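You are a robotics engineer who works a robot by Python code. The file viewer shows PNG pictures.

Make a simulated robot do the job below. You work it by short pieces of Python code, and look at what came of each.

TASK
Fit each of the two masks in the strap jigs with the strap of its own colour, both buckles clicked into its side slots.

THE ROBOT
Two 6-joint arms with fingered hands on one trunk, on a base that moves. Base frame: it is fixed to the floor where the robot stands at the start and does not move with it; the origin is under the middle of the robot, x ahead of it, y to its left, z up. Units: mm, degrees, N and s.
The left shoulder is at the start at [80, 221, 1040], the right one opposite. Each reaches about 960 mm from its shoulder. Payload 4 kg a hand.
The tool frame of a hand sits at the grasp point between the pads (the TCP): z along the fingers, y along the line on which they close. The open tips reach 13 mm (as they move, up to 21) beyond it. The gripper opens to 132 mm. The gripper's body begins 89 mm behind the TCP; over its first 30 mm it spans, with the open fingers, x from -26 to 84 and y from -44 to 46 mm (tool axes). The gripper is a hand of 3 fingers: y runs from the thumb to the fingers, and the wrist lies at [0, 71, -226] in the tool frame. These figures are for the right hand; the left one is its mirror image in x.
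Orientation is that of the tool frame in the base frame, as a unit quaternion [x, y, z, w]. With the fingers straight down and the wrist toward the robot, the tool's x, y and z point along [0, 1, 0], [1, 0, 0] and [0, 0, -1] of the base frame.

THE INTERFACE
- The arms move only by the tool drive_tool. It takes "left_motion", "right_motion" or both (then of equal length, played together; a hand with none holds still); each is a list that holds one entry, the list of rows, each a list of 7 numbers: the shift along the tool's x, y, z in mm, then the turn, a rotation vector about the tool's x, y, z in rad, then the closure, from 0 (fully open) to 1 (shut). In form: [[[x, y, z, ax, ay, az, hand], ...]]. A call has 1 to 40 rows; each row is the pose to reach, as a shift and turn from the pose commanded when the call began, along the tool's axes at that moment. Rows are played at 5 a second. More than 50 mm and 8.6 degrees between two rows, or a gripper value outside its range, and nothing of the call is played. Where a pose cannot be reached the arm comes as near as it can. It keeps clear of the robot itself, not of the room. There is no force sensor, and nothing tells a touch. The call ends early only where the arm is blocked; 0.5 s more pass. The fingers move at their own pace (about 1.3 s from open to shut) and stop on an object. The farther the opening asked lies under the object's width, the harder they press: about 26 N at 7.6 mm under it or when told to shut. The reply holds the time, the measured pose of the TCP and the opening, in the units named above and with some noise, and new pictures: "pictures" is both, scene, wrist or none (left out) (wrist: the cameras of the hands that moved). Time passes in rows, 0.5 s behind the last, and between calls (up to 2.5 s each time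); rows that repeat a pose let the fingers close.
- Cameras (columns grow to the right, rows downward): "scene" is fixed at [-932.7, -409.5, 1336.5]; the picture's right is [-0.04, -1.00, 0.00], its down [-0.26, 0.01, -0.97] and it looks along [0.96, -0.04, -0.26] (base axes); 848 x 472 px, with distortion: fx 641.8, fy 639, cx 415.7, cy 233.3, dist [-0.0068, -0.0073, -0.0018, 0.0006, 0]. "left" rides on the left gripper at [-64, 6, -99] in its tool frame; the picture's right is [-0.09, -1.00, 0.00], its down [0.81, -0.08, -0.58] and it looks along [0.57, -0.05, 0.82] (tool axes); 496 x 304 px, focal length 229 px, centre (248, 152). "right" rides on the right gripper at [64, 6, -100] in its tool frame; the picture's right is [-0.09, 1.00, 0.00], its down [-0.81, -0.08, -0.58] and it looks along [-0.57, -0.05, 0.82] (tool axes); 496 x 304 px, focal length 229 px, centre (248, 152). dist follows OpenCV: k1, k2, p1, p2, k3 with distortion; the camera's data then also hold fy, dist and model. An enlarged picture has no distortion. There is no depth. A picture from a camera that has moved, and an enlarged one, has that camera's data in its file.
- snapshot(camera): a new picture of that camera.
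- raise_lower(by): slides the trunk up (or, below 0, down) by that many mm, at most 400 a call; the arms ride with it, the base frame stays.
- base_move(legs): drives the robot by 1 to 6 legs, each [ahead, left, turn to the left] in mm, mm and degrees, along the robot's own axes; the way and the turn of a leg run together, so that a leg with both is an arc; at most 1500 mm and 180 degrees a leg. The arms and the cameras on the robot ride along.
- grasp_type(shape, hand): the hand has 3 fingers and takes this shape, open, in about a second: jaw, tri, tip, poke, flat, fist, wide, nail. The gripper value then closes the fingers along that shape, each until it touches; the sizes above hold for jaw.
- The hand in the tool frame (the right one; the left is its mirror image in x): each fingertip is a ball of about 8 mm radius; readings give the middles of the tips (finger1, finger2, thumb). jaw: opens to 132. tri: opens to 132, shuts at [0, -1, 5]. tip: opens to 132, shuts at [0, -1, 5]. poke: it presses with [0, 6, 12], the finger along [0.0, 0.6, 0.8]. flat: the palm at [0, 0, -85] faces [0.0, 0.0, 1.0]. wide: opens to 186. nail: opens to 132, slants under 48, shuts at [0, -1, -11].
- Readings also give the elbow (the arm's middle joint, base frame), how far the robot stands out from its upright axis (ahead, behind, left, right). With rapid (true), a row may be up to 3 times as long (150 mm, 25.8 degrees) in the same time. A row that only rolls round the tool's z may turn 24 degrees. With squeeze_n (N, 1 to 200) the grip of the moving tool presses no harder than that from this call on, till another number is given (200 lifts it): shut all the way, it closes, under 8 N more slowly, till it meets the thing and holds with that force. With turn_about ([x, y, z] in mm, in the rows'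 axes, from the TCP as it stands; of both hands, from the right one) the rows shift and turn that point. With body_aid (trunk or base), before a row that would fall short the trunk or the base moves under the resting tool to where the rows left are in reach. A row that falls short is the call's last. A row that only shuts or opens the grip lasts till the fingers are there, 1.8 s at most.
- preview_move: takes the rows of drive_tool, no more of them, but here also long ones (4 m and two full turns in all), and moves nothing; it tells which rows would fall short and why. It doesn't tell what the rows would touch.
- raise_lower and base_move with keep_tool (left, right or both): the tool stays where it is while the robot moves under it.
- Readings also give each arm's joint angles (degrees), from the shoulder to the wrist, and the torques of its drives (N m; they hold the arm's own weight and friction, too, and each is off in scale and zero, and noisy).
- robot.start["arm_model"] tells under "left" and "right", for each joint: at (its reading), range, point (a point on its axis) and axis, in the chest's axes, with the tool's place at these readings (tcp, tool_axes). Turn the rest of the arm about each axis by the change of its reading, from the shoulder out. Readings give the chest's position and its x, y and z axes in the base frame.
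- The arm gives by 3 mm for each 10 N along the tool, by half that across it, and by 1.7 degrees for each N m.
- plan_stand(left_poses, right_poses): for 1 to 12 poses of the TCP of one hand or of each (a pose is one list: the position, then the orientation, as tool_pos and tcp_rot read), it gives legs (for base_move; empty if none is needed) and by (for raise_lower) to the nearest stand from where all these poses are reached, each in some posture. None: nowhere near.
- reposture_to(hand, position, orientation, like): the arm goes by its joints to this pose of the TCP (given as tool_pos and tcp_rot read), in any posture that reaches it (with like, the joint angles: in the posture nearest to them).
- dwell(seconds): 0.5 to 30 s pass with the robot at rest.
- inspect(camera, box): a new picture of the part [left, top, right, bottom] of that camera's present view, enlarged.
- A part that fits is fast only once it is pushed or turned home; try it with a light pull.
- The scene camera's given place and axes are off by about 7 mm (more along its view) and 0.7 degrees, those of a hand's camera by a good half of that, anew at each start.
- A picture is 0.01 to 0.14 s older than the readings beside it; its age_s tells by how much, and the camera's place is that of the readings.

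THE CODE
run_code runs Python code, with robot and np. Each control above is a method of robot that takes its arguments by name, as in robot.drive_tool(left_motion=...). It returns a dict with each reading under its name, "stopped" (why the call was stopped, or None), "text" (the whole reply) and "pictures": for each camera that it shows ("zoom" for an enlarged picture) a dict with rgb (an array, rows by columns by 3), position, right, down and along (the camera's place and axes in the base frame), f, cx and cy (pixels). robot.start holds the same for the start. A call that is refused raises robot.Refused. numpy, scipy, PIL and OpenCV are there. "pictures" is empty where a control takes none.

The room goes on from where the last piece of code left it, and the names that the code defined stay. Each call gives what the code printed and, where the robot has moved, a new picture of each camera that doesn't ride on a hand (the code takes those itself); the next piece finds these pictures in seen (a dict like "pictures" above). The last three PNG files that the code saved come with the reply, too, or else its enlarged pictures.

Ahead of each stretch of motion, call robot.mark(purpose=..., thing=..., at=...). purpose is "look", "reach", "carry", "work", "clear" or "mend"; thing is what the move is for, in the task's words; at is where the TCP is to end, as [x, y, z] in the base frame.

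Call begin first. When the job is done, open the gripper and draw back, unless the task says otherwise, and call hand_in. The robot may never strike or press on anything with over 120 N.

Request:
begin()

```text
The code runs in /workdir/runs/start0.
time_s: 0.0
left_tool_pos: [573.3, 399.5, 480.7]
left_tcp_rot: [0.685, 0.685, 0.224, 0.105]
left_finger_gap: 131.8
left_shape: jaw
left_fingertips: [[-12.1, 73.4, 5.1], [11.8, 74.0, 5.3], [-0.5, -75.4, 4.3]]
left_joint angles: [17.2, 14.6, 0.0, 85.9, -13.0, -110.2, -17.3]
left_joint torques: [-1.62, 16.61, -1.23, 8.39, -0.31, 0.3, 0.0]
left_elbow: [204.9, 258.8, 686.8]
right_tool_pos: [236.0, -339.9, 1101.1]
right_tcp_rot: [0.708, 0.707, -0.001, -0.002]
right_finger_gap: 132.0
right_shape: jaw
right_fingertips: [[12.3, 73.6, 5.4], [-11.8, 74.1, 5.3], [0.5, -74.2, 4.2]]
right_joint angles: [27.9, 79.1, 0.0, 128.1, 19.4, 115.0, -13.6]
right_joint torques: [1.3, 14.77, 0.23, -2.59, 0.01, -0.74, -0.07]
right_elbow: [411.4, -398.7, 1008.3]
trunk travel left (down, up): [-293.0, 547.0]
robot x, y, heading: [0.1, 0.0, 0.3]
stands out: [654.0, 290.0, 423.0, 471.0]
chest position: [3.3, -0.1, 1040.6]
chest axes: [[1.0, 0.0, -0.0026], [0.0, 1.0, 0.0003], [0.0026, -0.0003, 1.0]]
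at 0 s; pictures: scene
```

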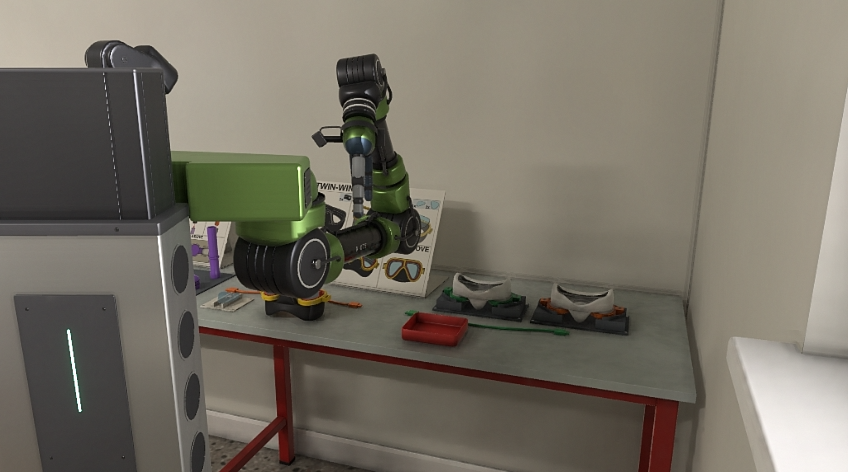

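```python
import numpy as np, json
from PIL import Image
print(robot.start.keys())
print(robot.start['arm_model'])
def save(p,name,scale=1):
    im=Image.fromarray(np.asarray(p['rgb']).astype(np.uint8))
    if scale!=1: im=im.resize((int(im.width*scale),int(im.height*scale)),Image.LANCZOS)
    im.save(name)
z=robot.inspect(camera='scene',box=[400,250,660,360])
print({k:(v if k!='rgb' else v.shape) for k,v in z['pictures']['zoom'].items()})
save(z['pictures']['zoom'],'z1.png')
l=robot.snapshot(camera='left'); r=robot.snapshot(camera='right')
save(l['pictures']['left'],'l.png',2); save(r['pictures']['right'],'r.png',2)
print(r['text'])
```

```text
dict_keys(['stopped', 'text', 'time_s', 'left_tool_pos', 'left_tcp_rot', 'left_finger_gap', 'left_shape', 'left_fingertips', 'left_joint angles', 'left_joint torques', 'left_elbow', 'right_tool_pos', 'right_tcp_rot', 'right_finger_gap', 'right_shape', 'right_fingertips', 'right_joint angles', 'right_joint torques', 'right_elbow', 'trunk travel left (down, up)', 'robot x, y, heading', 'stands out', 'chest position', 'chest axes', 'pictures', 'arm_model'])
{'left': {'at': [17.17, 14.61, 0.0, 85.91, -13.02, -110.17, -17.27], 'range': [[-107.0, 107.0], [-66.0, 124.0], [0.0, 0.0], [2.0, 147.0], [-164.0, 164.0], [-115.0, 115.0], [-172.0, 172.0]], 'point': [[77.0, 221.2, 103.9], [77.3, 221.2, 0.3], [104.7, 229.5, -108.5], [203.6, 259.8, -352.7], [313.1, 293.6, -369.8], [531.5, 361.1, -326.8], [515.8, 371.7, -394.2]], 'axis': [[-0.0026, 0.0003, 1.0], [0.2952, -0.9554, 0.0011], [0.0, 0.0, 0.0], [0.2952, -0.9554, 0.0011], [-0.9389, -0.2903, -0.1848], [0.3275, -0.9188, -0.2203], [0.2243, -0.1509, 0.9628]], 'slides': [False, False, False, False, False, False, False], 'tcp': [571.0, 400.9, -556.5], 'tool_axes': [[-0.0402, 0.9857, 0.1639], [0.8901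, -0.0392, 0.4541], [0.4541, 0.1641, -0.8757]]}, 'right': {'at': [27.92, 79.11, 0.0, 128.07, 19.44, 114.95, -13.58], 'range': [[-107.0, 107.0], [-66.0, 124.0], [0.0, 0.0], [2.0, 147.0], [-164.0, 164.0], [-115.0, 115.0], [-172.0, 172.0]], 'point': [[77.0, -220.5, 104.0], [77.3, -220.5, 0.4], [175.0, -272.2, -20.6], [409.1, -396.3, -32.3], [394.5, -388.7, 82.4], [300.1, -338.9, 289.0], [255.2, -338.9, 235.3]], 'axis': [[0.0026, -0.0003, -1.0], [-0.4682, -0.8836, -0.0009], [0.0, 0.0, 0.0], [-0.4682, -0.8836, -0.0009], [-0.4058, 0.2141, 0.8885], [-0.1803, -0.9718, 0.1519], [-0.6412, -0.001, -0.7674]], 'slides': [False, False, False, False, False, False, False], 'tcp': [229.8, -339.2, 63.3], 'tool_axes': [[0.0001, 1.0, -0.0013], [1.0, -0.0001, 0.0021], [0.0021, -0.0013, -1.0]]}}
{'position': array([-932.7, -409.5, 1336.5]), 'right': array([-0.04  , -0.9992,  0.    ]), 'down': array([-0.2605,  0.0104, -0.9654]), 'along': array([ 0.9646, -0.0386, -0.2608]), 'f': 2090.4, 'cx': 51.2, 'cy': 2.4, 'age_s': 0.029, 'rgb': (475, 848, 3)}
taken
at 0 s; pictures: z1.png, l.png, r.png
```

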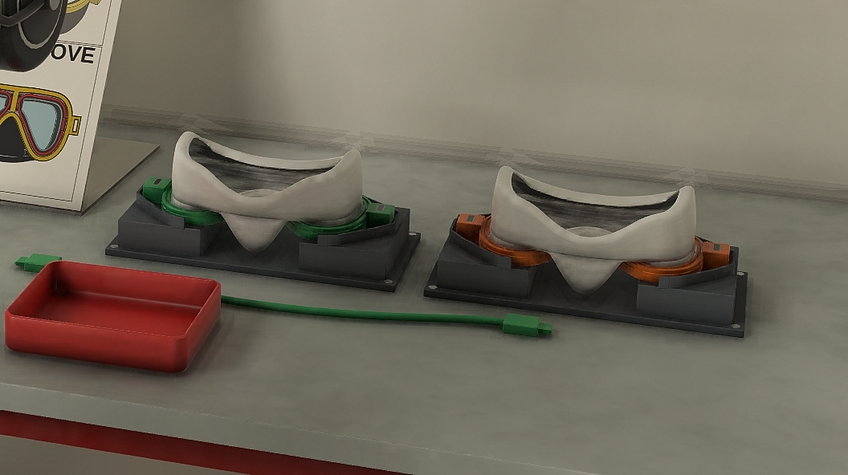

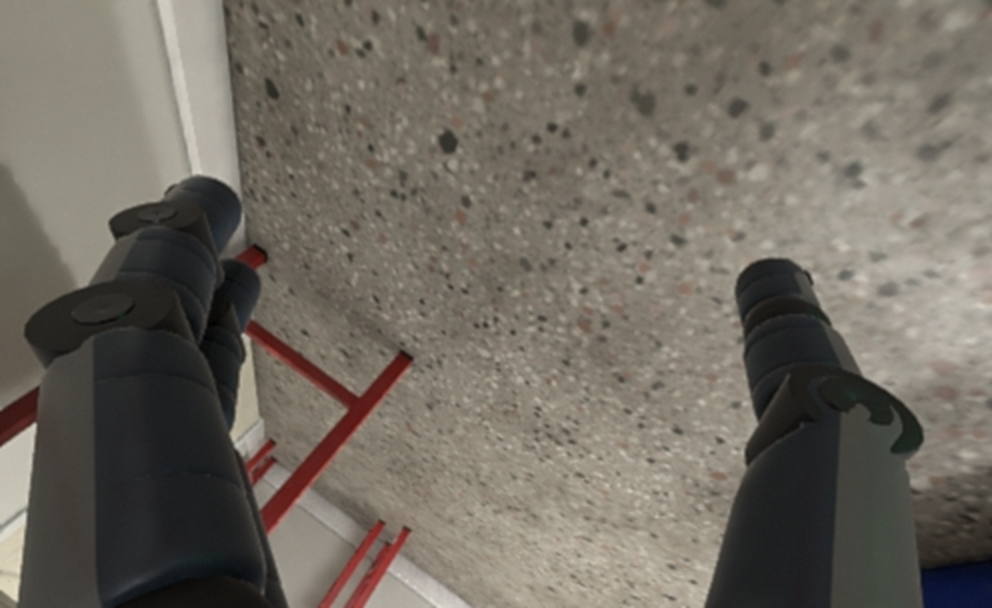

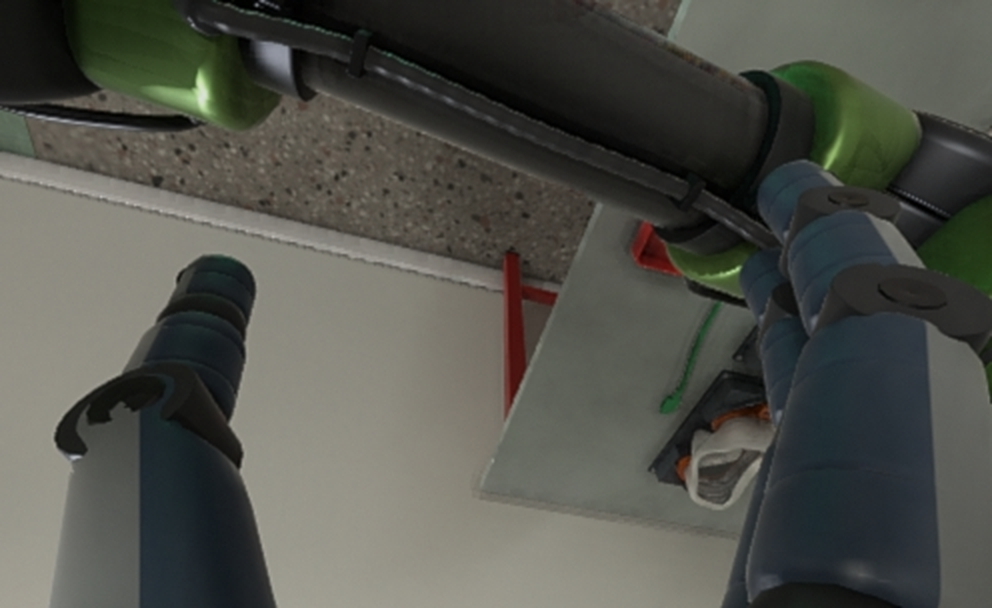

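```python
S={}
for n,b in dict(a=[190,260,380,340],b=[425,255,535,330],c=[525,268,635,343]).items():
    z=robot.inspect(camera='scene',box=b); S[n]=z['pictures']['zoom']; save(S[n],f'z{n}.png')
print({k:(v if k!='rgb' else v.shape) for k,v in robot.start['pictures']['scene'].items()})
print({k:(v if k!='rgb' else v.shape) for k,v in r['pictures']['right'].items()})
R0=r['pictures']['right']
```

```text
{'position': array([-932.7, -409.5, 1336.5]), 'right': array([-0.04  , -0.9992,  0.    ]), 'down': array([-0.2605,  0.0104, -0.9654]), 'along': array([ 0.9646, -0.0386, -0.2608]), 'f': 641.8, 'cx': 415.7, 'cy': 233.3, 'fy': 639.0, 'dist': array([-0.0068, -0.0073, -0.0018,  0.0006,  0.    ]), 'model': 'radial', 'age_s': 0.029, 'rgb': (472, 848, 3)}
{'position': array([ 242.8, -276.6, 1201.4]), 'right': array([ 0.9956, -0.0934, -0.0039]), 'down': array([-0.074 , -0.8135,  0.5767]), 'along': array([-0.0571, -0.5739, -0.8169]), 'f': 228.6, 'cx': 248.0, 'cy': 152.0, 'age_s': 0.018, 'rgb': (304, 496, 3)}
at 0 s; pictures: za.png, zb.png, zc.png
```

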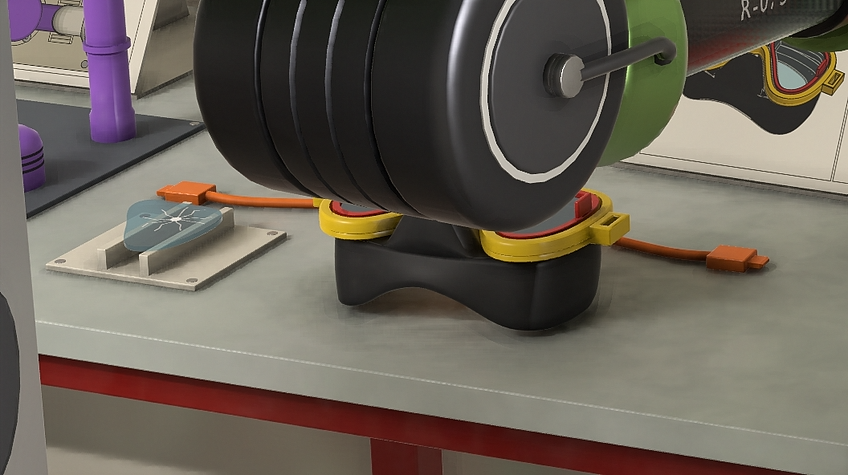

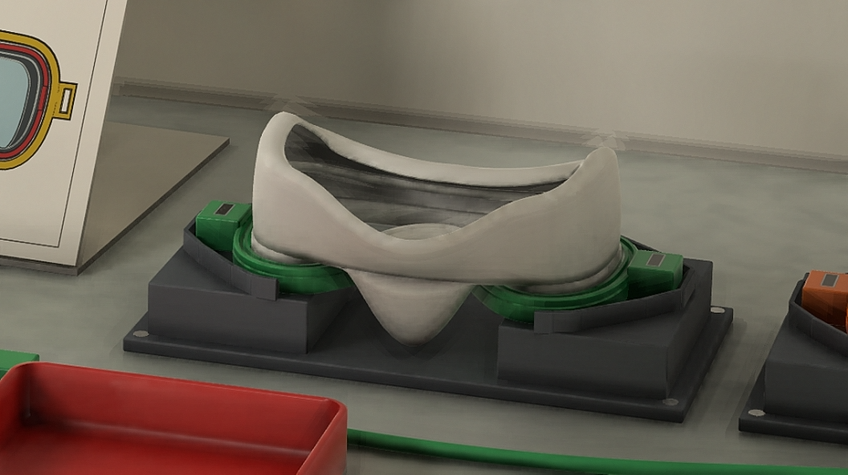

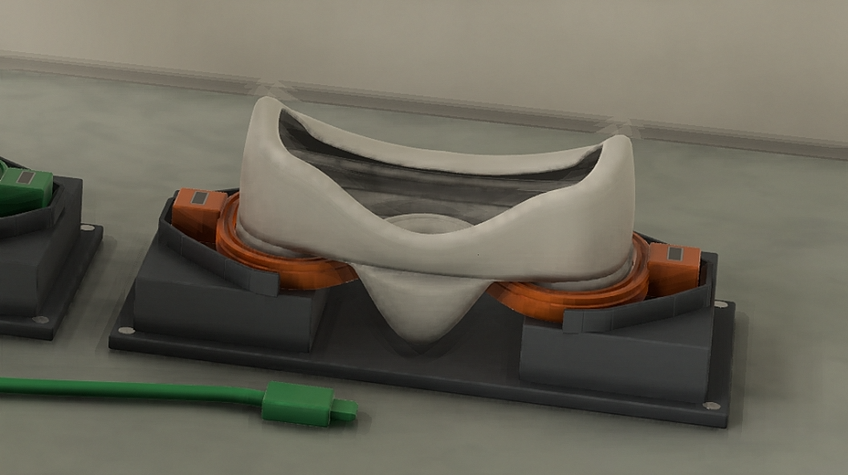

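```python
import cv2
from scipy.spatial.transform import Rotation as Rot
np.set_printoptions(precision=2,suppress=True)
def ray(p,u,v):
    fy=p.get('fy',p['f'])
    x,y=(u-p['cx'])/p['f'],(v-p['cy'])/fy
    if 'dist' in p:
        K=np.array([[p['f'],0,p['cx']],[0,fy,p['cy']],[0,0,1]])
        x,y=cv2.undistortPoints(np.array([[[u,v]]],float),K,np.array(p['dist']))[0,0]
    d=np.array(p['along'])+x*np.array(p['right'])+y*np.array(p['down'])
    return np.array(p['position'],float),d/np.linalg.norm(d)
def onz(p,u,v,z):
    o,d=ray(p,u,v); return o+d*(z-o[2])/d[2]
def tri(*obs):
    A=np.zeros((3,3));b=np.zeros(3);rs=[]
    for p,u,v in obs:
        o,d=ray(p,u,v);M=np.eye(3)-np.outer(d,d);A+=M;b+=M@o;rs.append((o,M))
    X=np.linalg.solve(A,b)
    return X,[round(float(np.linalg.norm(M@(X-o))),2) for o,M in rs]
def proj(p,X):
    d=np.array(X,float)-p['position']
    z=d@p['along']
    return np.array([p['cx']+p['f']*(d@p['right'])/z,p['cy']+p.get('fy',p['f'])*(d@p['down'])/z])
def zoom(cam,box,name=None):
    p=robot.inspect(camera=cam,box=[int(round(x)) for x in box])['pictures']['zoom']
    if name: save(p,name)
    return p
S['r1']=zoom('right',[300,170,410,265],'r1.png')
S['r2']=zoom('right',[220,90,380,265],'r2.png')
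S['d']=zoom('scene',[560,270,720,420],'zd.png')
for k in ['r1','r2','d']: print(S[k]['rgb'].shape,S[k]['f'])
```

```text
(304, 496, 3) 731.5
(304, 496, 3) 397.1
(475, 848, 3) 2013.1
at 0 s; pictures: r1.png, r2.png, zd.png
```

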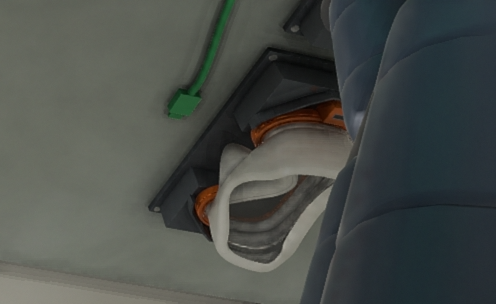

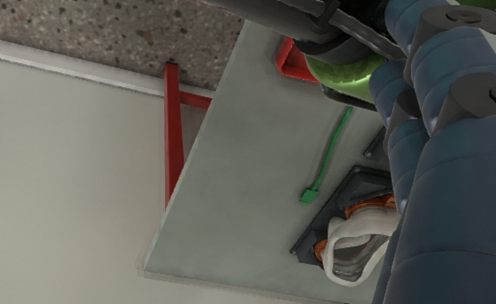

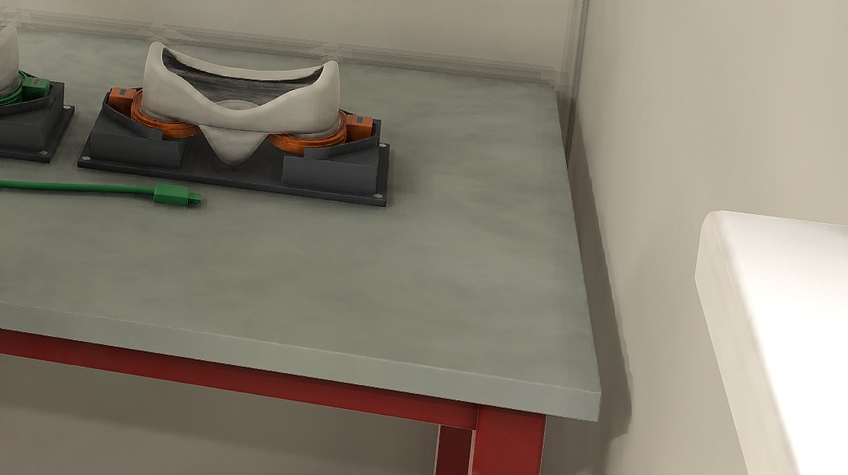

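```python
print(tri((S['c'],712,406),(S['r1'],156,209)))
print(tri((S['c'],126,330),(S['r1'],272,57)))
print(tri((S['c'],298,394),(S['r1'],184,105)))
print(tri((S['d'],601,393),(S['r2'],144,270)))
print(tri((S['b'],671,402),(S['r1'],295,28)))
```

```text
(array([ 437.46, -961.61,  728.26]), [9.73, 9.73])
(array([ 521.44, -759.29,  722.89]), [6.18, 6.18])
(array([ 448.7 , -808.28,  727.89]), [7.02, 7.02])
(array([ 143.81, -992.94,  728.81]), [10.01, 10.01])
(array([ 536.07, -728.53,  721.16]), [5.47, 5.47])
at 0 s; pictures: none, as the robot has not moved
```

```python
sc=robot.start['pictures']['scene']
zt=718
for n,(p,u,v,z) in dict(
 tabR=(S['d'],601,393,zt),tabBack=(S['d'],556,84,zt),tabL=(S['a'],40,322,zt),
 oL=(S['c'],199,198,zt+48),oR=(S['c'],675,253,zt+48),gL=(S['b'],225,209,zt+48),gR=(S['b'],655,259,zt+48),
 gbR=(S['c'],298,394,zt+10),gbL=(sc,411,313,zt+10),obR=(S['a'],730,254,zt+10),obL=(S['a'],190,188,zt+10),
 mask3a=(S['a'],350,305,zt),mask3b=(S['a'],545,330,zt),
 tray1=(sc,402,339,zt),tray2=(sc,457,346,zt),tray3=(sc,467,321,zt+30),tray4=(sc,417,313,zt+30),
 card=(sc,425,297,zt),card2=(S['a'],640,160,zt),lens=(S['a'],190,290,zt),lens2=(S['a'],287,233,zt),
 sill=(S['d'],713,213,900)).items():
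    print(n,onz(p,u,v,z))
S['e']=zoom('scene',[270,160,470,350],'ze.png')
S['f']=zoom('scene',[390,290,500,352],'zf.png')
```

```text
tabR [ 146.66 -989.91  718.  ]
tabBack [  665.86 -1195.04   718.  ]
tabL [561.57  67.33 718.  ]
oL [ 537.83 -785.69  766.  ]
oR [ 473.48 -952.03  766.  ]
gL [ 628.81 -556.75  766.  ]
gR [ 564.35 -722.21  766.  ]
gbR [ 435.05 -800.43  728.  ]
gbL [ 555.22 -457.33  728.  ]
obR [ 623.62 -311.13  728.  ]
obL [748.14  27.81 728.  ]
mask3a [579.4  -99.99 718.  ]
mask3b [ 539.02 -213.81  718.  ]
tray1 [ 423.36 -432.31  718.  ]
tray2 [ 381.02 -554.48  718.  ]
tray3 [ 451.9  -584.62  748.  ]
tray4 [ 505.74 -470.18  748.  ]
card [ 692.01 -499.64  718.  ]
card2 [ 817.02 -242.68  718.  ]
lens [605.47  -4.76 718.  ]
lens2 [694.29 -41.72 718.  ]
sill [   8.09 -962.52  900.  ]
at 0 s; pictures: ze.png, zf.png
```

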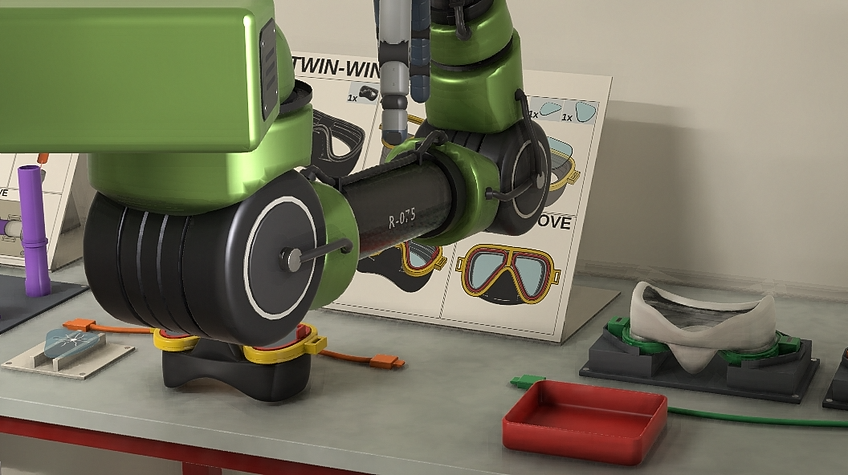

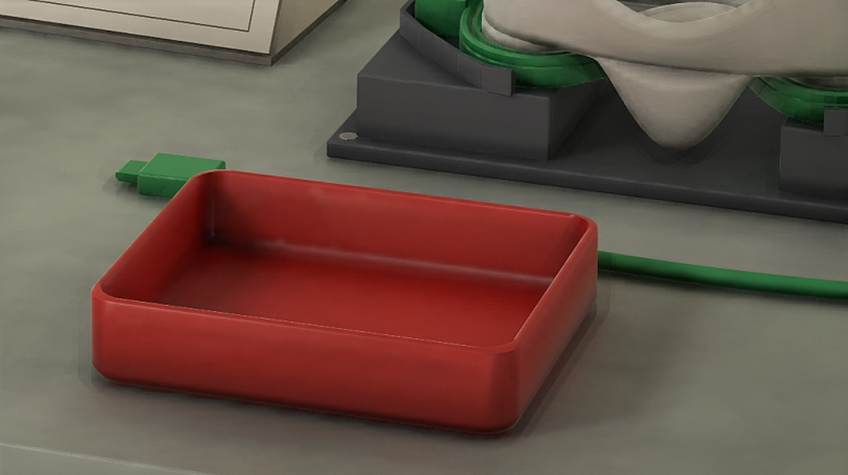

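```python
S['h']=zoom('scene',[300,110,420,225],'zh.png')
S['gb']=zoom('scene',[540,320,580,343],'zgb.png')
S['os']=zoom('scene',[600,295,640,318],'zos.png')
for k in ['h','gb','os']: print(S[k]['rgb'].shape,S[k]['f'])
```

```text
(475, 848, 3) 2641.3
(475, 848, 3) 9951.5
(475, 848, 3) 9951.5
at 0 s; pictures: zh.png, zgb.png, zos.png
```

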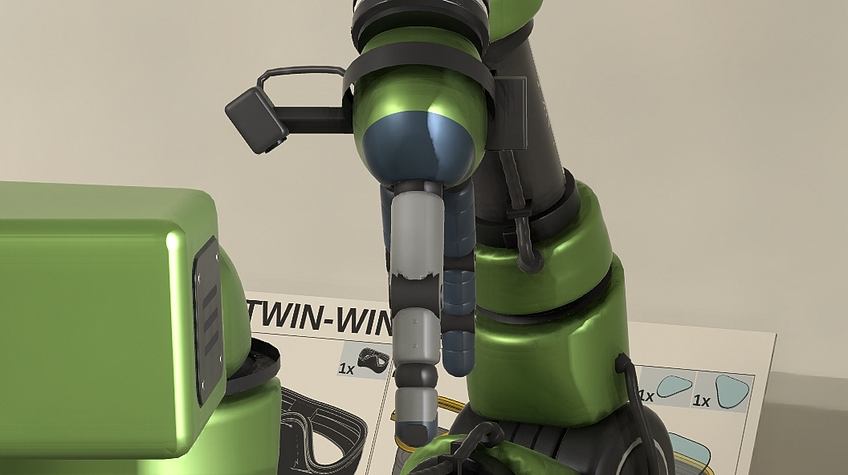

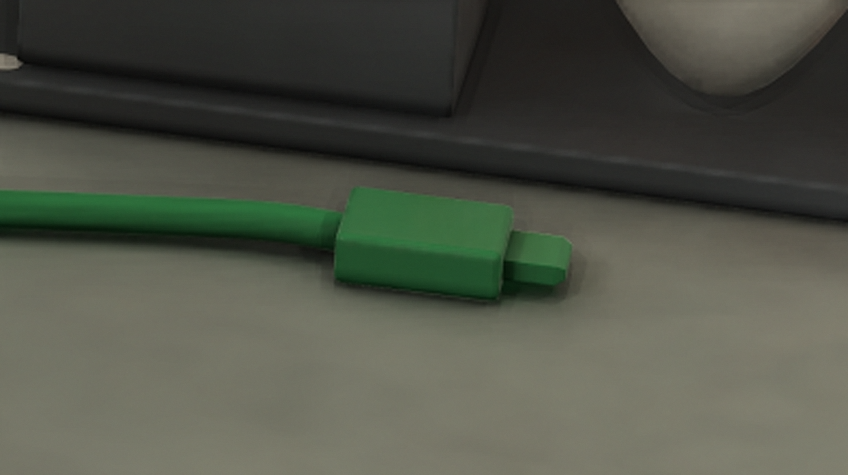

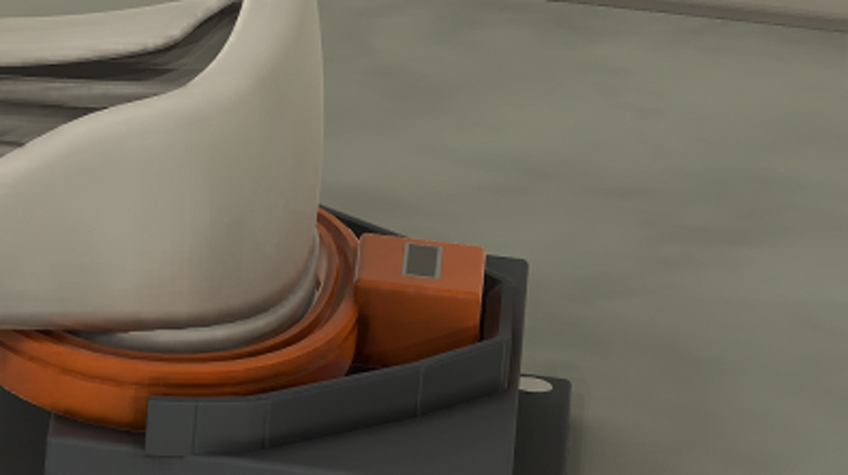

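```python
from scipy.optimize import least_squares
AM=robot.start['arm_model']
JI=[0,1,3,4,5,6]
def fk(side,q,pts=False):
    m=AM[side]; R=np.eye(3); t=np.zeros(3); P=[]
    for i in range(7):
        p=np.array(m['point'][i]); P.append(R@p+t)
        if i==2: continue
        a=np.array(m['axis'][i]); a=a/np.linalg.norm(a)
        Ri=Rot.from_rotvec(a*np.radians(q[i]-m['at'][i])).as_matrix()
        t=R@(p-Ri@p)+t; R=R@Ri
    pos=R@np.array(m['tcp'])+t; Rt=R@np.array(m['tool_axes']).T
    return (pos,Rt,np.array(P)) if pts else (pos,Rt)
def ik(side,pos,Rt,q0):
    m=AM[side]; lo=np.array([m['range'][i][0] for i in JI]); hi=np.array([m['range'][i][1] for i in JI])
    def full(x):
        q=np.zeros(7); q[JI]=x; return q
    def f(x):
        p,R=fk(side,full(x)); return np.r_[p-pos,300*Rot.from_matrix(R@Rt.T).as_rotvec()]
    x0=np.clip(np.array(q0,float)[JI],lo+.01,hi-.01)
    s=least_squares(f,x0,bounds=(lo,hi))
    return full(s.x),np.linalg.norm(s.fun)
# table frame
th=np.radians(-21.3)
U=np.array([np.cos(th),np.sin(th),0]);V=np.array([-np.sin(th),np.cos(th),0]);Z=np.array([0,0,1.])
TB=np.c_[U,V,Z]
def B(u,v,z): return TB@np.array([u,v,z],float)
def T(p): return TB.T@np.array(p,float)
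def grip_R(side,lean,roll=18.4,yaw=0):
    # lean>0: wrist leans to the inner side (fingers point outward); tool y toward the robot
    s=-1 if side=='right' else 1   # outward = s*V
    Rz=Rot.from_euler('z',yaw,degrees=True).as_matrix()
    a=np.radians(lean); r=np.radians(roll)
    z=s*V*np.sin(a)-Z*np.cos(a)
    up=s*V*np.cos(a)+Z*np.sin(a)    # camera side
    y=-U*np.cos(r)+up*np.sin(r)
    x=np.cross(y,z)
    return Rz@np.c_[x,y,z]
def chest(u,v,hd,z):
    R=Rot.from_euler('z',np.degrees(th)+hd,degrees=True).as_matrix()
    return B(u,v,z)+R@np.array([3.3,0,0]),R
def solve(side,P,R,ch,q0=None):
    c,Rc=ch; res=[]
    seeds=[q0] if q0 is not None else [[0,60,0,60,a,b,c_] for a in(-90,0,90) for b in (-50,50) for c_ in (-90,90)]
    for q in seeds:
        q,e=ik(side,Rc.T@(P-c),Rc.T@R,q)
        if e<1 and not any(np.abs(q-r).max()<1 for r in res): res.append(q)
    return res
for side in ['left','right']:
    print(side,fk(side,AM[side]['at'])[0], fk(side,[0,0,0,90,0,0,0],True))
for zc in [1040,1200]:
  print('chest z',zc)
  ch=chest(150,-430,0,zc)
  for n,side,P,R in [('gR pick','right',B(697,-586,728),grip_R('right',60)),('gL pick','left',B(684,-223,728),grip_R('left',60)),
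    ('gR ins','right',B(789,-466,785),grip_R('right',-30)),('gL ins','left',B(789,-289,785),grip_R('left',-30)),
    ('oR ins','right',B(789,-713,785),grip_R('right',-30)),('oL ins','left',B(789,-535,785),grip_R('left',-30))]:
    print(n,[q.round(0).tolist() for q in solve(side,P,R,ch)])
```

```text
left [ 571.   400.9 -556.5] (array([ 676.36,  221.03, -320.29]), array([[-0.  , -0.64,  0.76],
       [ 1.  ,  0.  ,  0.  ],
       [-0.  ,  0.76,  0.64]]), array([[  77.  ,  221.2 ,  103.9 ],
       [  77.31,  221.19,    0.3 ],
       [  77.59,  221.11, -112.2 ],
       [ 116.14,  221.04, -374.59],
       [ 225.7 ,  221.02, -412.3 ],
       [ 458.3 ,  220.99, -411.71],
       [ 528.31,  221.03, -411.51]]))
right [ 229.8 -339.2   63.3] (array([ 676.32, -220.61, -320.33]), array([[-0.  , -0.64,  0.76],
       [ 1.  ,  0.  ,  0.  ],
       [-0.  ,  0.76,  0.64]]), array([[  77.  , -220.5 ,  104.  ],
       [  77.28, -220.49,    0.4 ],
       [  77.56, -220.49, -112.11],
       [ 116.17, -220.64, -374.51],
       [ 225.73, -220.66, -412.24],
       [ 458.27, -220.65, -411.63],
       [ 528.27, -220.59, -411.5 ]]))
chest z 1040
gR pick [[-32.0, 20.0, 0.0, 104.0, -54.0, -97.0, 152.0], [-32.0, 20.0, 0.0, 104.0, 126.0, 97.0, -28.0]]
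gL pick [[-27.0, 15.0, 0.0, 111.0, -51.0, -96.0, 147.0], [-27.0, 15.0, 0.0, 111.0, 129.0, 96.0, -33.0]]
gR ins [[-6.0, 32.0, 0.0, 105.0, 29.0, -88.0, -169.0], [-6.0, 32.0, 0.0, 105.0, -151.0, 88.0, 11.0]]
gL ins [[6.0, 32.0, 0.0, 105.0, -142.0, 92.0, 4.0]]
oR ins [[22.0, 36.0, 0.0, 97.0, -131.0, 97.0, -6.0]]
oL ins [[-22.0, 36.0, 0.0, 97.0, 17.0, -80.0, -160.0], [-22.0, 36.0, 0.0, 97.0, -163.0, 80.0, 20.0]]
chest z 1200
gR pick [[-32.0, 14.0, 0.0, 85.0, -54.0, -82.0, 172.0], [-32.0, 14.0, 0.0, 85.0, 126.0, 82.0, -8.0]]
gL pick [[-27.0, 8.0, 0.0, 92.0, -52.0, -80.0, 167.0], [-27.0, 8.0, 0.0, 92.0, 128.0, 80.0, -13.0]]
gR ins [[-6.0, 20.0, 0.0, 94.0, -148.0, 68.0, -1.0]]
gL ins [[6.0, 20.0, 0.0, 94.0, 40.0, -75.0, 170.0], [6.0, 20.0, 0.0, 94.0, -140.0, 75.0, -10.0]]
oR ins [[22.0, 26.0, 0.0, 86.0, 49.0, -83.0, 157.0], [22.0, 25.0, 0.0, 86.0, -131.0, 83.0, -23.0]]
oL ins [[-22.0, 25.0, 0.0, 86.0, 20.0, -59.0, -168.0], [-22.0, 25.0, 0.0, 86.0, -160.0, 59.0, 12.0]]
at 0 s; pictures: none, as the robot has not moved
```

```python
S['t']=zoom('scene',[345,180,385,222],'zt.png')
S['t2']=zoom('right',[50,115,170,215],'zt2.png')
S['w']=zoom('scene',[640,200,848,472],'zw.png')
def j7(side,P,R,ch):
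    # unlimited j7 on branch A
    m=AM[side]; old=m['range'][6]; m['range'][6]=[90,270]
    c,Rc=ch
    q,e=ik(side,Rc.T@(P-c),Rc.T@R,[0,25,0,90,0,-80,180]); m['range'][6]=old
    return q,e
for zc in [1000,1100,1200,1300,1400]:
  for ub in [100,180]:
    ch=chest(ub,-377,0,zc); out=[]
    for lean,v,z,u in [(60,-560,728,690),(30,-540,780,700),(0,-500,850,740),(-30,-466,785,789)]:
        q,e=j7('right',B(u,v,z),grip_R('right',lean),ch); out.append((q[4:].round(0).tolist(),round(e)))
    print(zc,ub,out)
```

```text
1000 100 [([-51.0, -96.0, 146.0], 0), ([-25.0, -111.0, 154.0], 0), ([7.0, -114.0, 175.0], 0), ([34.0, -89.0, 187.0], 0)]
1000 180 [([-55.0, -103.0, 144.0], 0), ([-29.0, -115.0, 152.0], 16), ([7.0, -115.0, 177.0], 42), ([34.0, -97.0, 192.0], 0)]
1100 100 [([-51.0, -87.0, 157.0], 0), ([-23.0, -98.0, 159.0], 0), ([6.0, -103.0, 174.0], 0), ([35.0, -79.0, 180.0], 0)]
1100 180 [([-53.0, -93.0, 157.0], 0), ([-26.0, -105.0, 159.0], 0), ([6.0, -111.0, 176.0], 0), ([34.0, -85.0, 185.0], 0)]
1200 100 [([-53.0, -77.0, 170.0], 0), ([-23.0, -85.0, 165.0], 0), ([6.0, -90.0, 173.0], 0), ([37.0, -68.0, 172.0], 0)]
1200 180 [([-53.0, -83.0, 170.0], 0), ([-25.0, -90.0, 166.0], 0), ([5.0, -96.0, 174.0], 0), ([36.0, -73.0, 176.0], 0)]
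1300 100 [([-57.0, -67.0, 185.0], 0), ([-24.0, -71.0, 171.0], 0), ([6.0, -76.0, 171.0], 0), ([43.0, -56.0, 160.0], 0)]
1300 180 [([-56.0, -74.0, 184.0], 0), ([-26.0, -75.0, 173.0], 0), ([5.0, -80.0, 173.0], 0), ([40.0, -60.0, 165.0], 0)]
1400 100 [([-74.0, -53.0, 217.0], 9), ([-28.0, -55.0, 180.0], 0), ([7.0, -60.0, 169.0], 0), ([56.0, -43.0, 141.0], 0)]
1400 180 [([-64.0, -63.0, 203.0], 0), ([-29.0, -60.0, 181.0], 0), ([6.0, -64.0, 171.0], 0), ([49.0, -48.0, 150.0], 0)]
at 0 s; pictures: zt.png, zt2.png, zw.png
```

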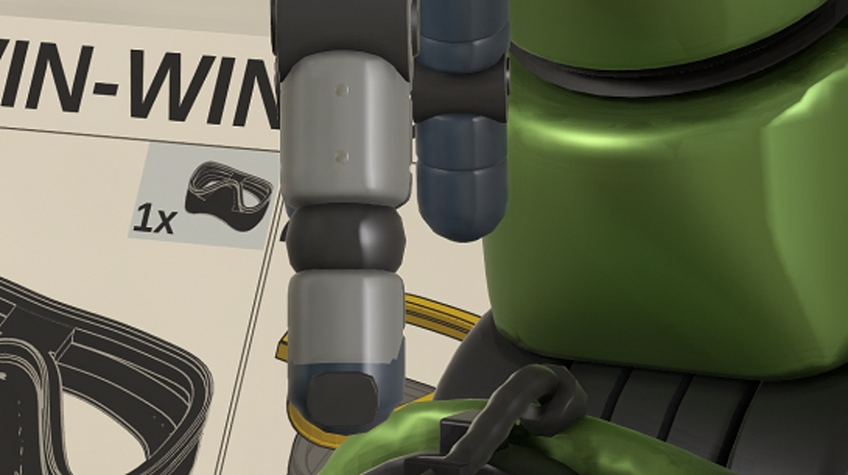

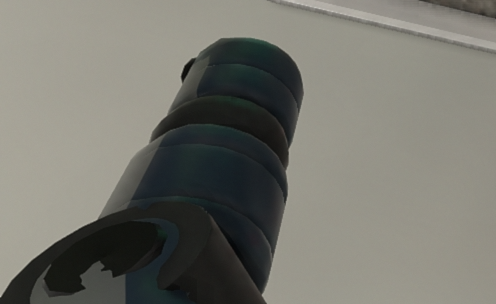

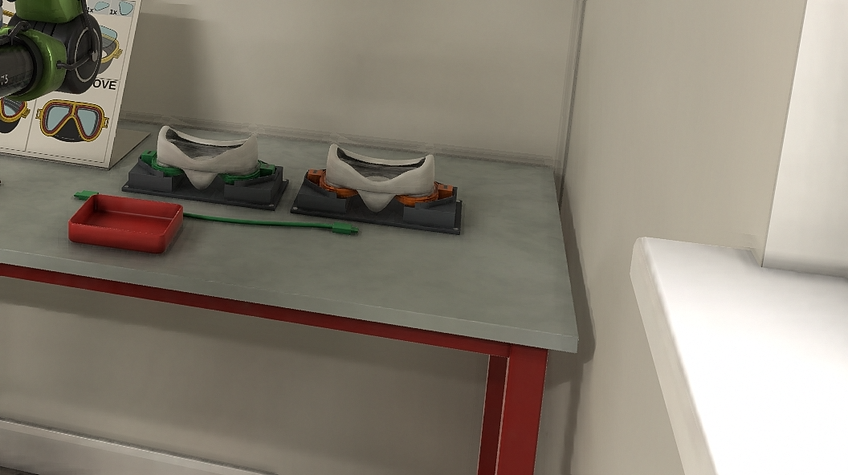

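```python
print('wall',T(onz(R0,2,77,0)),T(onz(R0,250,131,0)),T(onz(R0,60,90,0)))
print('corner',T(onz(S['w'],563,195,718)), T(onz(S['w'],565,170,718)))
print(r.keys())
def Rq(q): return Rot.from_quat(q).as_matrix()
st=robot.start
def chest_now(s): return np.array(s['chest position'],float),np.array(s['chest axes'],float).T
ch0=chest_now(st)
HP=np.array([[12,74,5],[-12,74,5],[0,-75,4],[84,6,-100],[-84,6,-100],[0,0,-90],[0,71,-226],[0,0,13]],float)
# ready poses, defined for the stand at the orange strap
chO=chest(130,118,0,1040.6)
def to_now(P,R,chT,chN):
    c,Rc=chT; c2,R2=chN
    return c2+R2@Rc.T@(P-c),R2@Rc.T@R
ready={}
for side,P,R in [('left',B(680,300,930),grip_R('left',25)),('right',B(680,-70,930),grip_R('right',25))]:
    qs=solve(side,P,R,chO,[0,25,0,100,-20,-90,160]); print(side,qs)
    ready[side]=(qs[0],)+to_now(P,R,chO,ch0)
    print(T(ready[side][1]))
q0=np.array(st['left_joint angles']); q1=ready['left'][0]
for s in np.linspace(0,1,11):
    q=q0+(q1-q0)*s
    p,R,Pj=fk('left',q,True); p=ch0[0]+ch0[1]@p; R=ch0[1]@R
    H=np.array([T(p+R@h) for h in HP])
    print(round(s,1),T(p),'maxu',H[:,0].max().round(),'minz',H[:,2].min().round())
```

```text
wall [-816.98 -881.17    0.  ] [ 524.   -833.72    0.  ] [-536.4  -873.48    0.  ]
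corner [ 937.19 -878.55  718.  ] [1048.43 -887.8   718.  ]
dict_keys(['stopped', 'text', 'taken', 'pictures'])
left []
Traceback (most recent call last):
  File "code9", line 18, in <module>
    ready[side]=(qs[0],)+to_now(P,R,chO,ch0)
                 ~~^^^
IndexError: list index out of range
at 0 s; pictures: none, as the robot has not moved
```

```python
ZC=1200
chO=chest(130,118,0,ZC+.6)
ch1=(ch0[0]+np.array([0,0,ZC-1040]),ch0[1])
ready={}
for side,P,R in [('left',B(680,290,900),grip_R('left',30)),('right',B(680,-110,930),grip_R('right',25))]:
    qs=solve(side,P,R,chO,[0,25,0,100,-20,-90,160]); print(side,qs)
    ready[side]=(qs[0],)+to_now(P,R,chO,ch1)
    print(T(ready[side][1]))
for side in ['left','right']:
  q0=np.array(st[side+'_joint angles']); q1=ready[side][0]
  for s in np.linspace(0,1,11):
    q=q0+(q1-q0)*s
    p,R,Pj=fk(side,q,True); p=ch1[0]+ch1[1]@p; R=ch1[1]@R
    H=np.array([T(p+R@h) for h in HP])
    print(round(s,1),T(p),'maxu',H[:,0].max().round(),'minz',H[:,2].min().round())
```

```text
left [array([ -19.53,   22.28,    0.  ,  117.63,  -24.42, -105.18,  156.95])]
[449.23 359.75 898.63]
right [array([  -9.52,   24.63,    0.  ,  122.6 ,  -14.7 , -110.2 ,  152.86])]
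[594.6  -12.91 928.51]
0.0 [387.76 581.61 642.53] maxu 457.0 minz 605.0
0.1 [409.4  594.13 678.97] maxu 472.0 minz 634.0
0.2 [424.82 598.28 718.07] maxu 477.0 minz 664.0
0.3 [434.14 593.51 756.9 ] maxu 495.0 minz 696.0
0.4 [438.18 579.94 792.74] maxu 515.0 minz 727.0
0.5 [438.41 558.17 823.47] maxu 524.0 minz 757.0
0.6 [436.78 529.1  847.91] maxu 524.0 minz 785.0
0.7 [435.41 493.75 866.05] maxu 516.0 minz 811.0
0.8 [436.26 453.12 879.02] maxu 501.0 minz 836.0
0.9 [440.68 408.13 888.95] maxu 510.0 minz 859.0
1.0 [449.23 359.75 898.63] maxu 522.0 minz 883.0
0.0 [ 340.74 -231.17 1263.  ] maxu 414.0 minz 1250.0
0.1 [ 279.62 -246.21 1297.  ] maxu 438.0 minz 1258.0
0.2 [ 252.87 -255.68 1373.23] maxu 465.0 minz 1310.0
0.3 [ 283.99 -252.73 1467.26] maxu 488.0 minz 1398.0
0.4 [ 377.34 -230.81 1540.93] maxu 507.0 minz 1373.0
0.5 [ 512.13 -188.29 1557.05] maxu 601.0 minz 1338.0
0.6 [ 648.12 -131.71 1496.01] maxu 671.0 minz 1301.0
0.7 [ 741.34  -74.62 1365.67] maxu 762.0 minz 1263.0
0.8 [ 762.15  -31.87 1199.09] maxu 796.0 minz 1145.0
0.9 [ 706.37  -12.07 1040.81] maxu 755.0 minz 1015.0
1.0 [594.6  -12.91 928.51] maxu 654.0 minz 915.0
at 0 s; pictures: none, as the robot has not moved
```

```python
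cur={}   # commanded poses
grip={'left':0.,'right':0.}
last=st
def meas(s,side): return np.array(s[side+'_tool_pos'],float),Rq(s[side+'_tcp_rot'])
def sync(s,sides=('left','right')):
    global last; last=s
    for sd in sides: cur[sd]=meas(s,sd)
def brief(s):
    for sd in ['left','right']:
        print(sd,'uvz',T(s[sd+'_tool_pos']),'gap',s[sd+'_finger_gap'],'q',s[sd+'_joint angles'],'tips',s[sd+'_fingertips'])
    print('t',s['time_s'],'stopped',s['stopped'],'base',s['robot x, y, heading'],'chest',s['chest position'])
def rows_from(side,poses,gs):
    p0,R0_=cur[side]
    return [[*map(float,R0_.T@(p-p0)),*map(float,Rot.from_matrix(R0_.T@R).as_rotvec()),float(g)] for (p,R),g in zip(poses,gs)]
def play(plans,pictures='none',**kw):
    global last
    args={sd+'_motion':[rows_from(sd,*pl)] for sd,pl in plans.items()}
    s=robot.drive_tool(**args,pictures=pictures,**kw); last=s
    for sd,(poses,gs) in plans.items():
        cur[sd]=poses[-1]; grip[sd]=gs[-1]
        p,R=meas(s,sd); e=np.linalg.norm(p-cur[sd][0]); a=np.degrees(Rot.from_matrix(R@cur[sd][1].T).magnitude())
        print(sd,'err',T(p-cur[sd][0]),round(a,2),'deg')
    if s['stopped']: print('STOPPED',s['text'])
    return s
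q0=np.array(st['left_joint angles']); q1=ready['left'][0]
N=32; path=[]
for k in range(N+1):
    x=k/N; s_=0.5*x+0.5*(3*x*x-2*x**3)
    q=q0+(q1-q0)*s_; b=np.sin(np.pi*s_**0.75); q[1]-=14*b; q[3]+=8*b
    p,R=fk('left',q); path.append((p,R))
H=np.array([[T(ch1[0]+ch1[1]@(p+R@h)) for h in HP] for p,R in path])
print(np.c_[H[:,:,0].max(1),H[:,:,2].min(1)][::3].round())
print(max(np.degrees(Rot.from_matrix(path[i+1][1]@path[i][1].T).magnitude()) for i in range(N)))
robot.mark(purpose='reach',thing='orange strap, left buckle',at=ready['left'][1].tolist())
s=robot.raise_lower(by=160); sync(s)
s=robot.grasp_type(shape='tip',hand='left'); sync(s); brief(s)
c,Rc=chest_now(s)
poses=[(c+Rc@p,Rc@R) for p,R in path]
dp=cur['left'][0]-poses[0][0]; print(dp)
poses=[(p+dp,R) for p,R in poses[1:]]
gs=list(np.linspace(0,0.65,N))
print(robot.preview_move(left_motion=[rows_from('left',poses,gs)])['text'])
```

```text
[[457. 605.]
 [436. 598.]
 [419. 604.]
 [405. 621.]
 [422. 647.]
 [441. 681.]
 [456. 720.]
 [465. 760.]
 [468. 800.]
 [486. 837.]
 [511. 867.]]
6.562811167251595
left uvz [388.98 581.95 641.3 ] gap 131.8 q [17.1, 14.6, 0.0, 86.3, -13.1, -110.5, -17.3] tips [[-12.1, 73.4, 5.1], [11.8, 74.0, 5.3], [-0.5, -75.4, 4.3]]
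right uvz [ 343.28 -230.77 1261.8 ] gap 132.0 q [27.9, 79.4, 0.0, 127.9, 19.4, 114.8, -13.6] tips [[12.3, 73.6, 5.4], [-11.8, 74.1, 5.3], [0.5, -74.2, 4.2]]
t 3.6 stopped None base [0.1, 0.0, 0.3] chest [3.0, -0.6, 1198.0]
[1.56 0.37 1.37]
every row is in reach
left fingertips at the last pose, as now bent (base frame): [[483.0, 204.0, 910.0], [476.0, 184.0, 899.0], [621.0, 153.0, 882.0]]
at 4 s; pictures: scene
```

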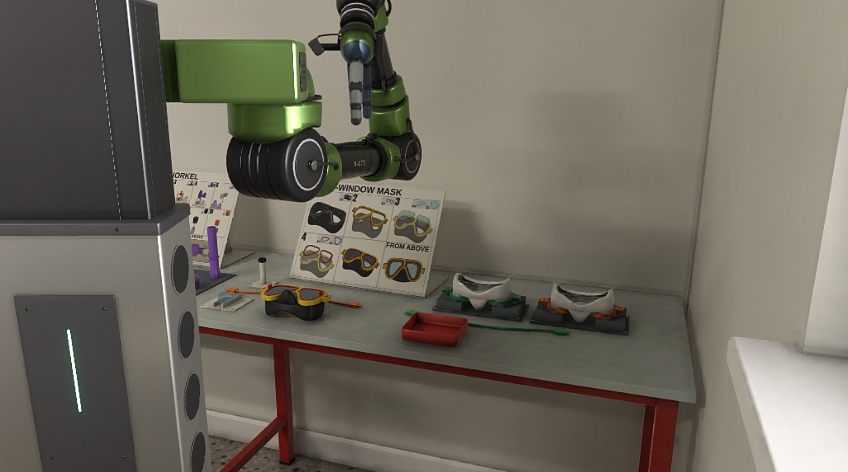

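```python
S['o']=zoom('scene',[190,225,380,335],'zo.png')
S['card']=zoom('scene',[280,175,455,305],'zcard.png')
S['oR']=zoom('scene',[320,285,370,315]); S['oL']=zoom('scene',[215,275,265,305])
s=play({'left':(poses,gs)}); brief(s)
save(robot.snapshot(camera='left')['pictures']['left'],'l.png',2)
```

```text
left err [-0.71 -1.42 -0.4 ] 0.1 deg
left uvz [449.73 358.67 897.  ] gap 46.4 q [-19.7, 22.4, 0.0, 117.9, -24.7, -105.5, 156.9] tips [[-12.3, 31.1, 4.9], [11.7, 31.2, 4.9], [0.5, -31.8, 3.1]]
right uvz [ 343.57 -231.51 1261.8 ] gap 132.0 q [27.9, 79.5, 0.0, 127.8, 19.4, 114.8, -13.6] tips [[12.3, 73.6, 5.4], [-11.8, 74.1, 5.3], [0.5, -74.2, 4.2]]
t 11.1 stopped None base [0.1, 0.0, 0.3] chest [3.6, -0.3, 1198.4]
at 11 s; pictures: scene, zo.png, zcard.png, l.png
```

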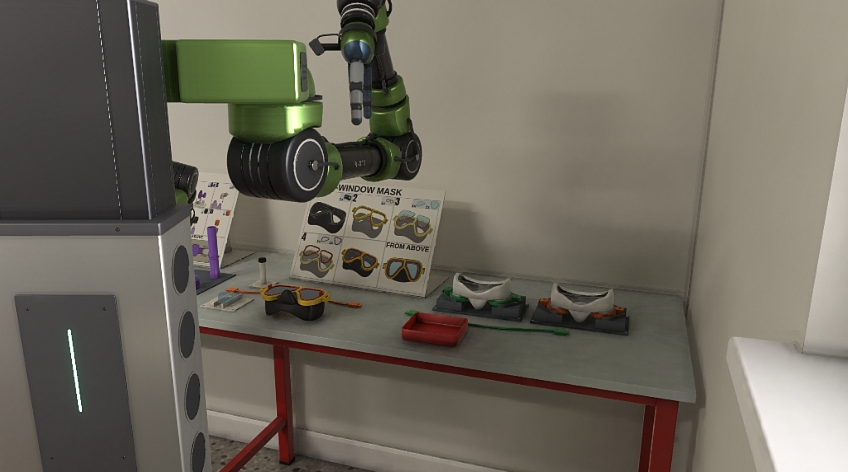

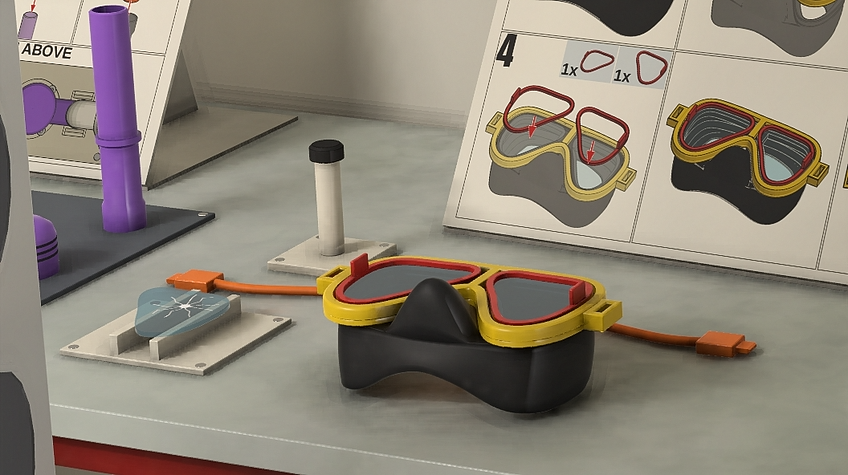

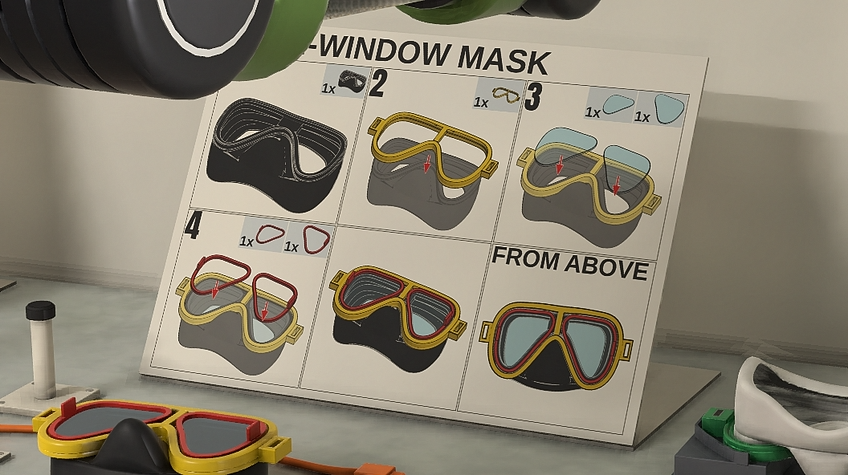

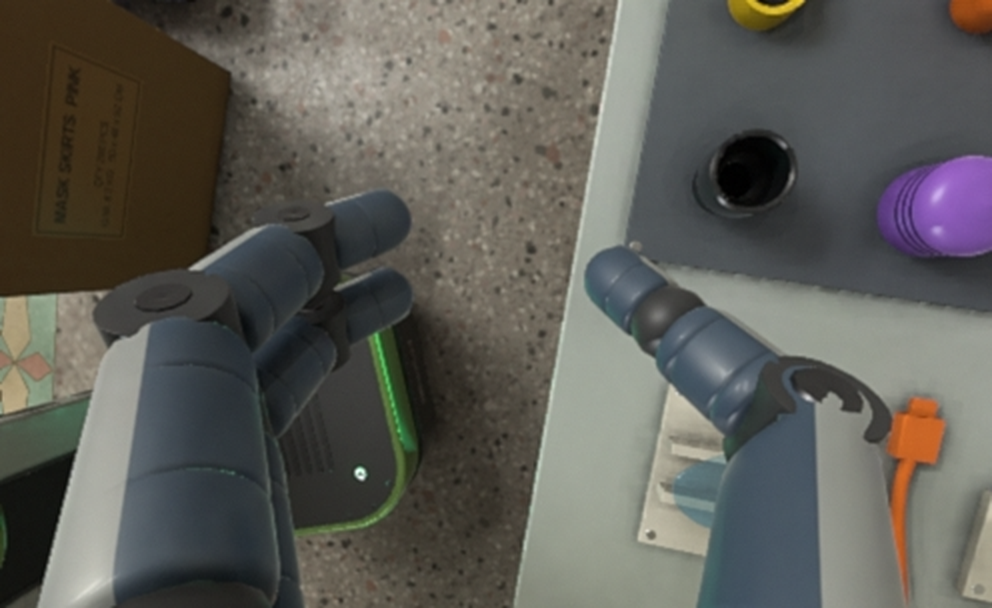

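```python
L1=robot.snapshot(camera='left')['pictures']['left']; sL1=s
def in_tool(p,pose):
    P,R=pose; q=dict(p)
    q['position']=R.T@(np.array(p['position'])-P)
    for k in ['right','down','along']: q[k]=R.T@np.array(p[k])
    return q
def onplane(p,u,v,n,d):
    o,r_=ray(p,u,v); n=np.array(n,float); return o+r_*(d-o@n)/(r_@n)
Lt=in_tool(L1,meas(s,'left')); print(Lt['position'],Lt['right'],Lt['down'],Lt['along'])
for n,(u,v,x) in dict(f1tip=(384,218,-12),f2tip=(386,294,12),thtip=(615,278,0),dip=(295,214,-21),pip=(162,297,-24),thdip=(668,315,0),thpip=(825,385,-13)).items():
    print(n,onplane(Lt,u/2,v/2,[1,0,0],x))
for t in s['left_fingertips']: print(proj(Lt,t)*2)
for z in [0,200,300]:
    print('box',z,[T(onz(L1,u/2,v/2,z))[:2] for u,v in [(231,73),(212,255),(0,295),(100,0)]])
print('base',[T(onz(L1,u/2,v/2,250))[:2] for u,v in [(375,330),(410,470),(370,522),(300,530)]])
print('edge',T(onz(L1,309,0,718)),T(onz(L1,258,303,718)))
X,e=tri((L1,918/2,438/2),(S['o'],195,277)); print(T(X),e)
X,e=tri((L1,651/2,535/2),(S['o'],200,364)); print(T(X),e)
print('peg',T(onz(S['o'],331,252,724)),'tube',T(onz(S['o'],125,228,724)))
S['lb']=zoom('left',[430,185,496,250],'lb.png')
S['lf']=zoom('left',[100,70,400,250],'lf.png')
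```

```text
[ -64.96    5.38 -100.98] [-0.09 -1.    0.  ] [ 0.82 -0.08 -0.57] [ 0.57 -0.05  0.82]
f1tip [-12.    30.3   10.28]
f2tip [12.   30.82 10.03]
thtip [  0.   -34.21   9.37]
dip [-21.    44.51 -10.37]
pip [-24.    49.71 -46.96]
thdip [  0.   -44.46  -6.98]
thpip [-13.   -57.02 -43.55]
[376.42 225.58]
[380.97 303.11]
[610.71 290.98]
box 0 [array([-331.9 ,  659.29]), array([-333.54,  237.77]), array([-906.82,   33.34]), array([-677.8 ,  778.92])]
box 200 [array([-175.49,  602.  ]), array([-176.81,  263.45]), array([-637.25,   99.26]), array([-453.3 ,  698.09])]
box 300 [array([-97.28, 573.36]), array([-98.44, 276.29]), array([-502.46,  132.22]), array([-341.06,  657.67])]
base [array([183.72, 192.85]), array([285.47, -46.68]), array([ 226.87, -162.81]), array([  95.51, -212.01])]
edge [473.86 527.62 718.  ] [483.94 125.98 718.  ]
[693.47 303.25 726.08] [2.08, 2.08]
[557.62 207.15 729.37] [0.82, 0.82]
peg [764.24 248.73 724.  ] tube [760.83 407.05 724.  ]
at 11 s; pictures: lb.png, lf.png
```

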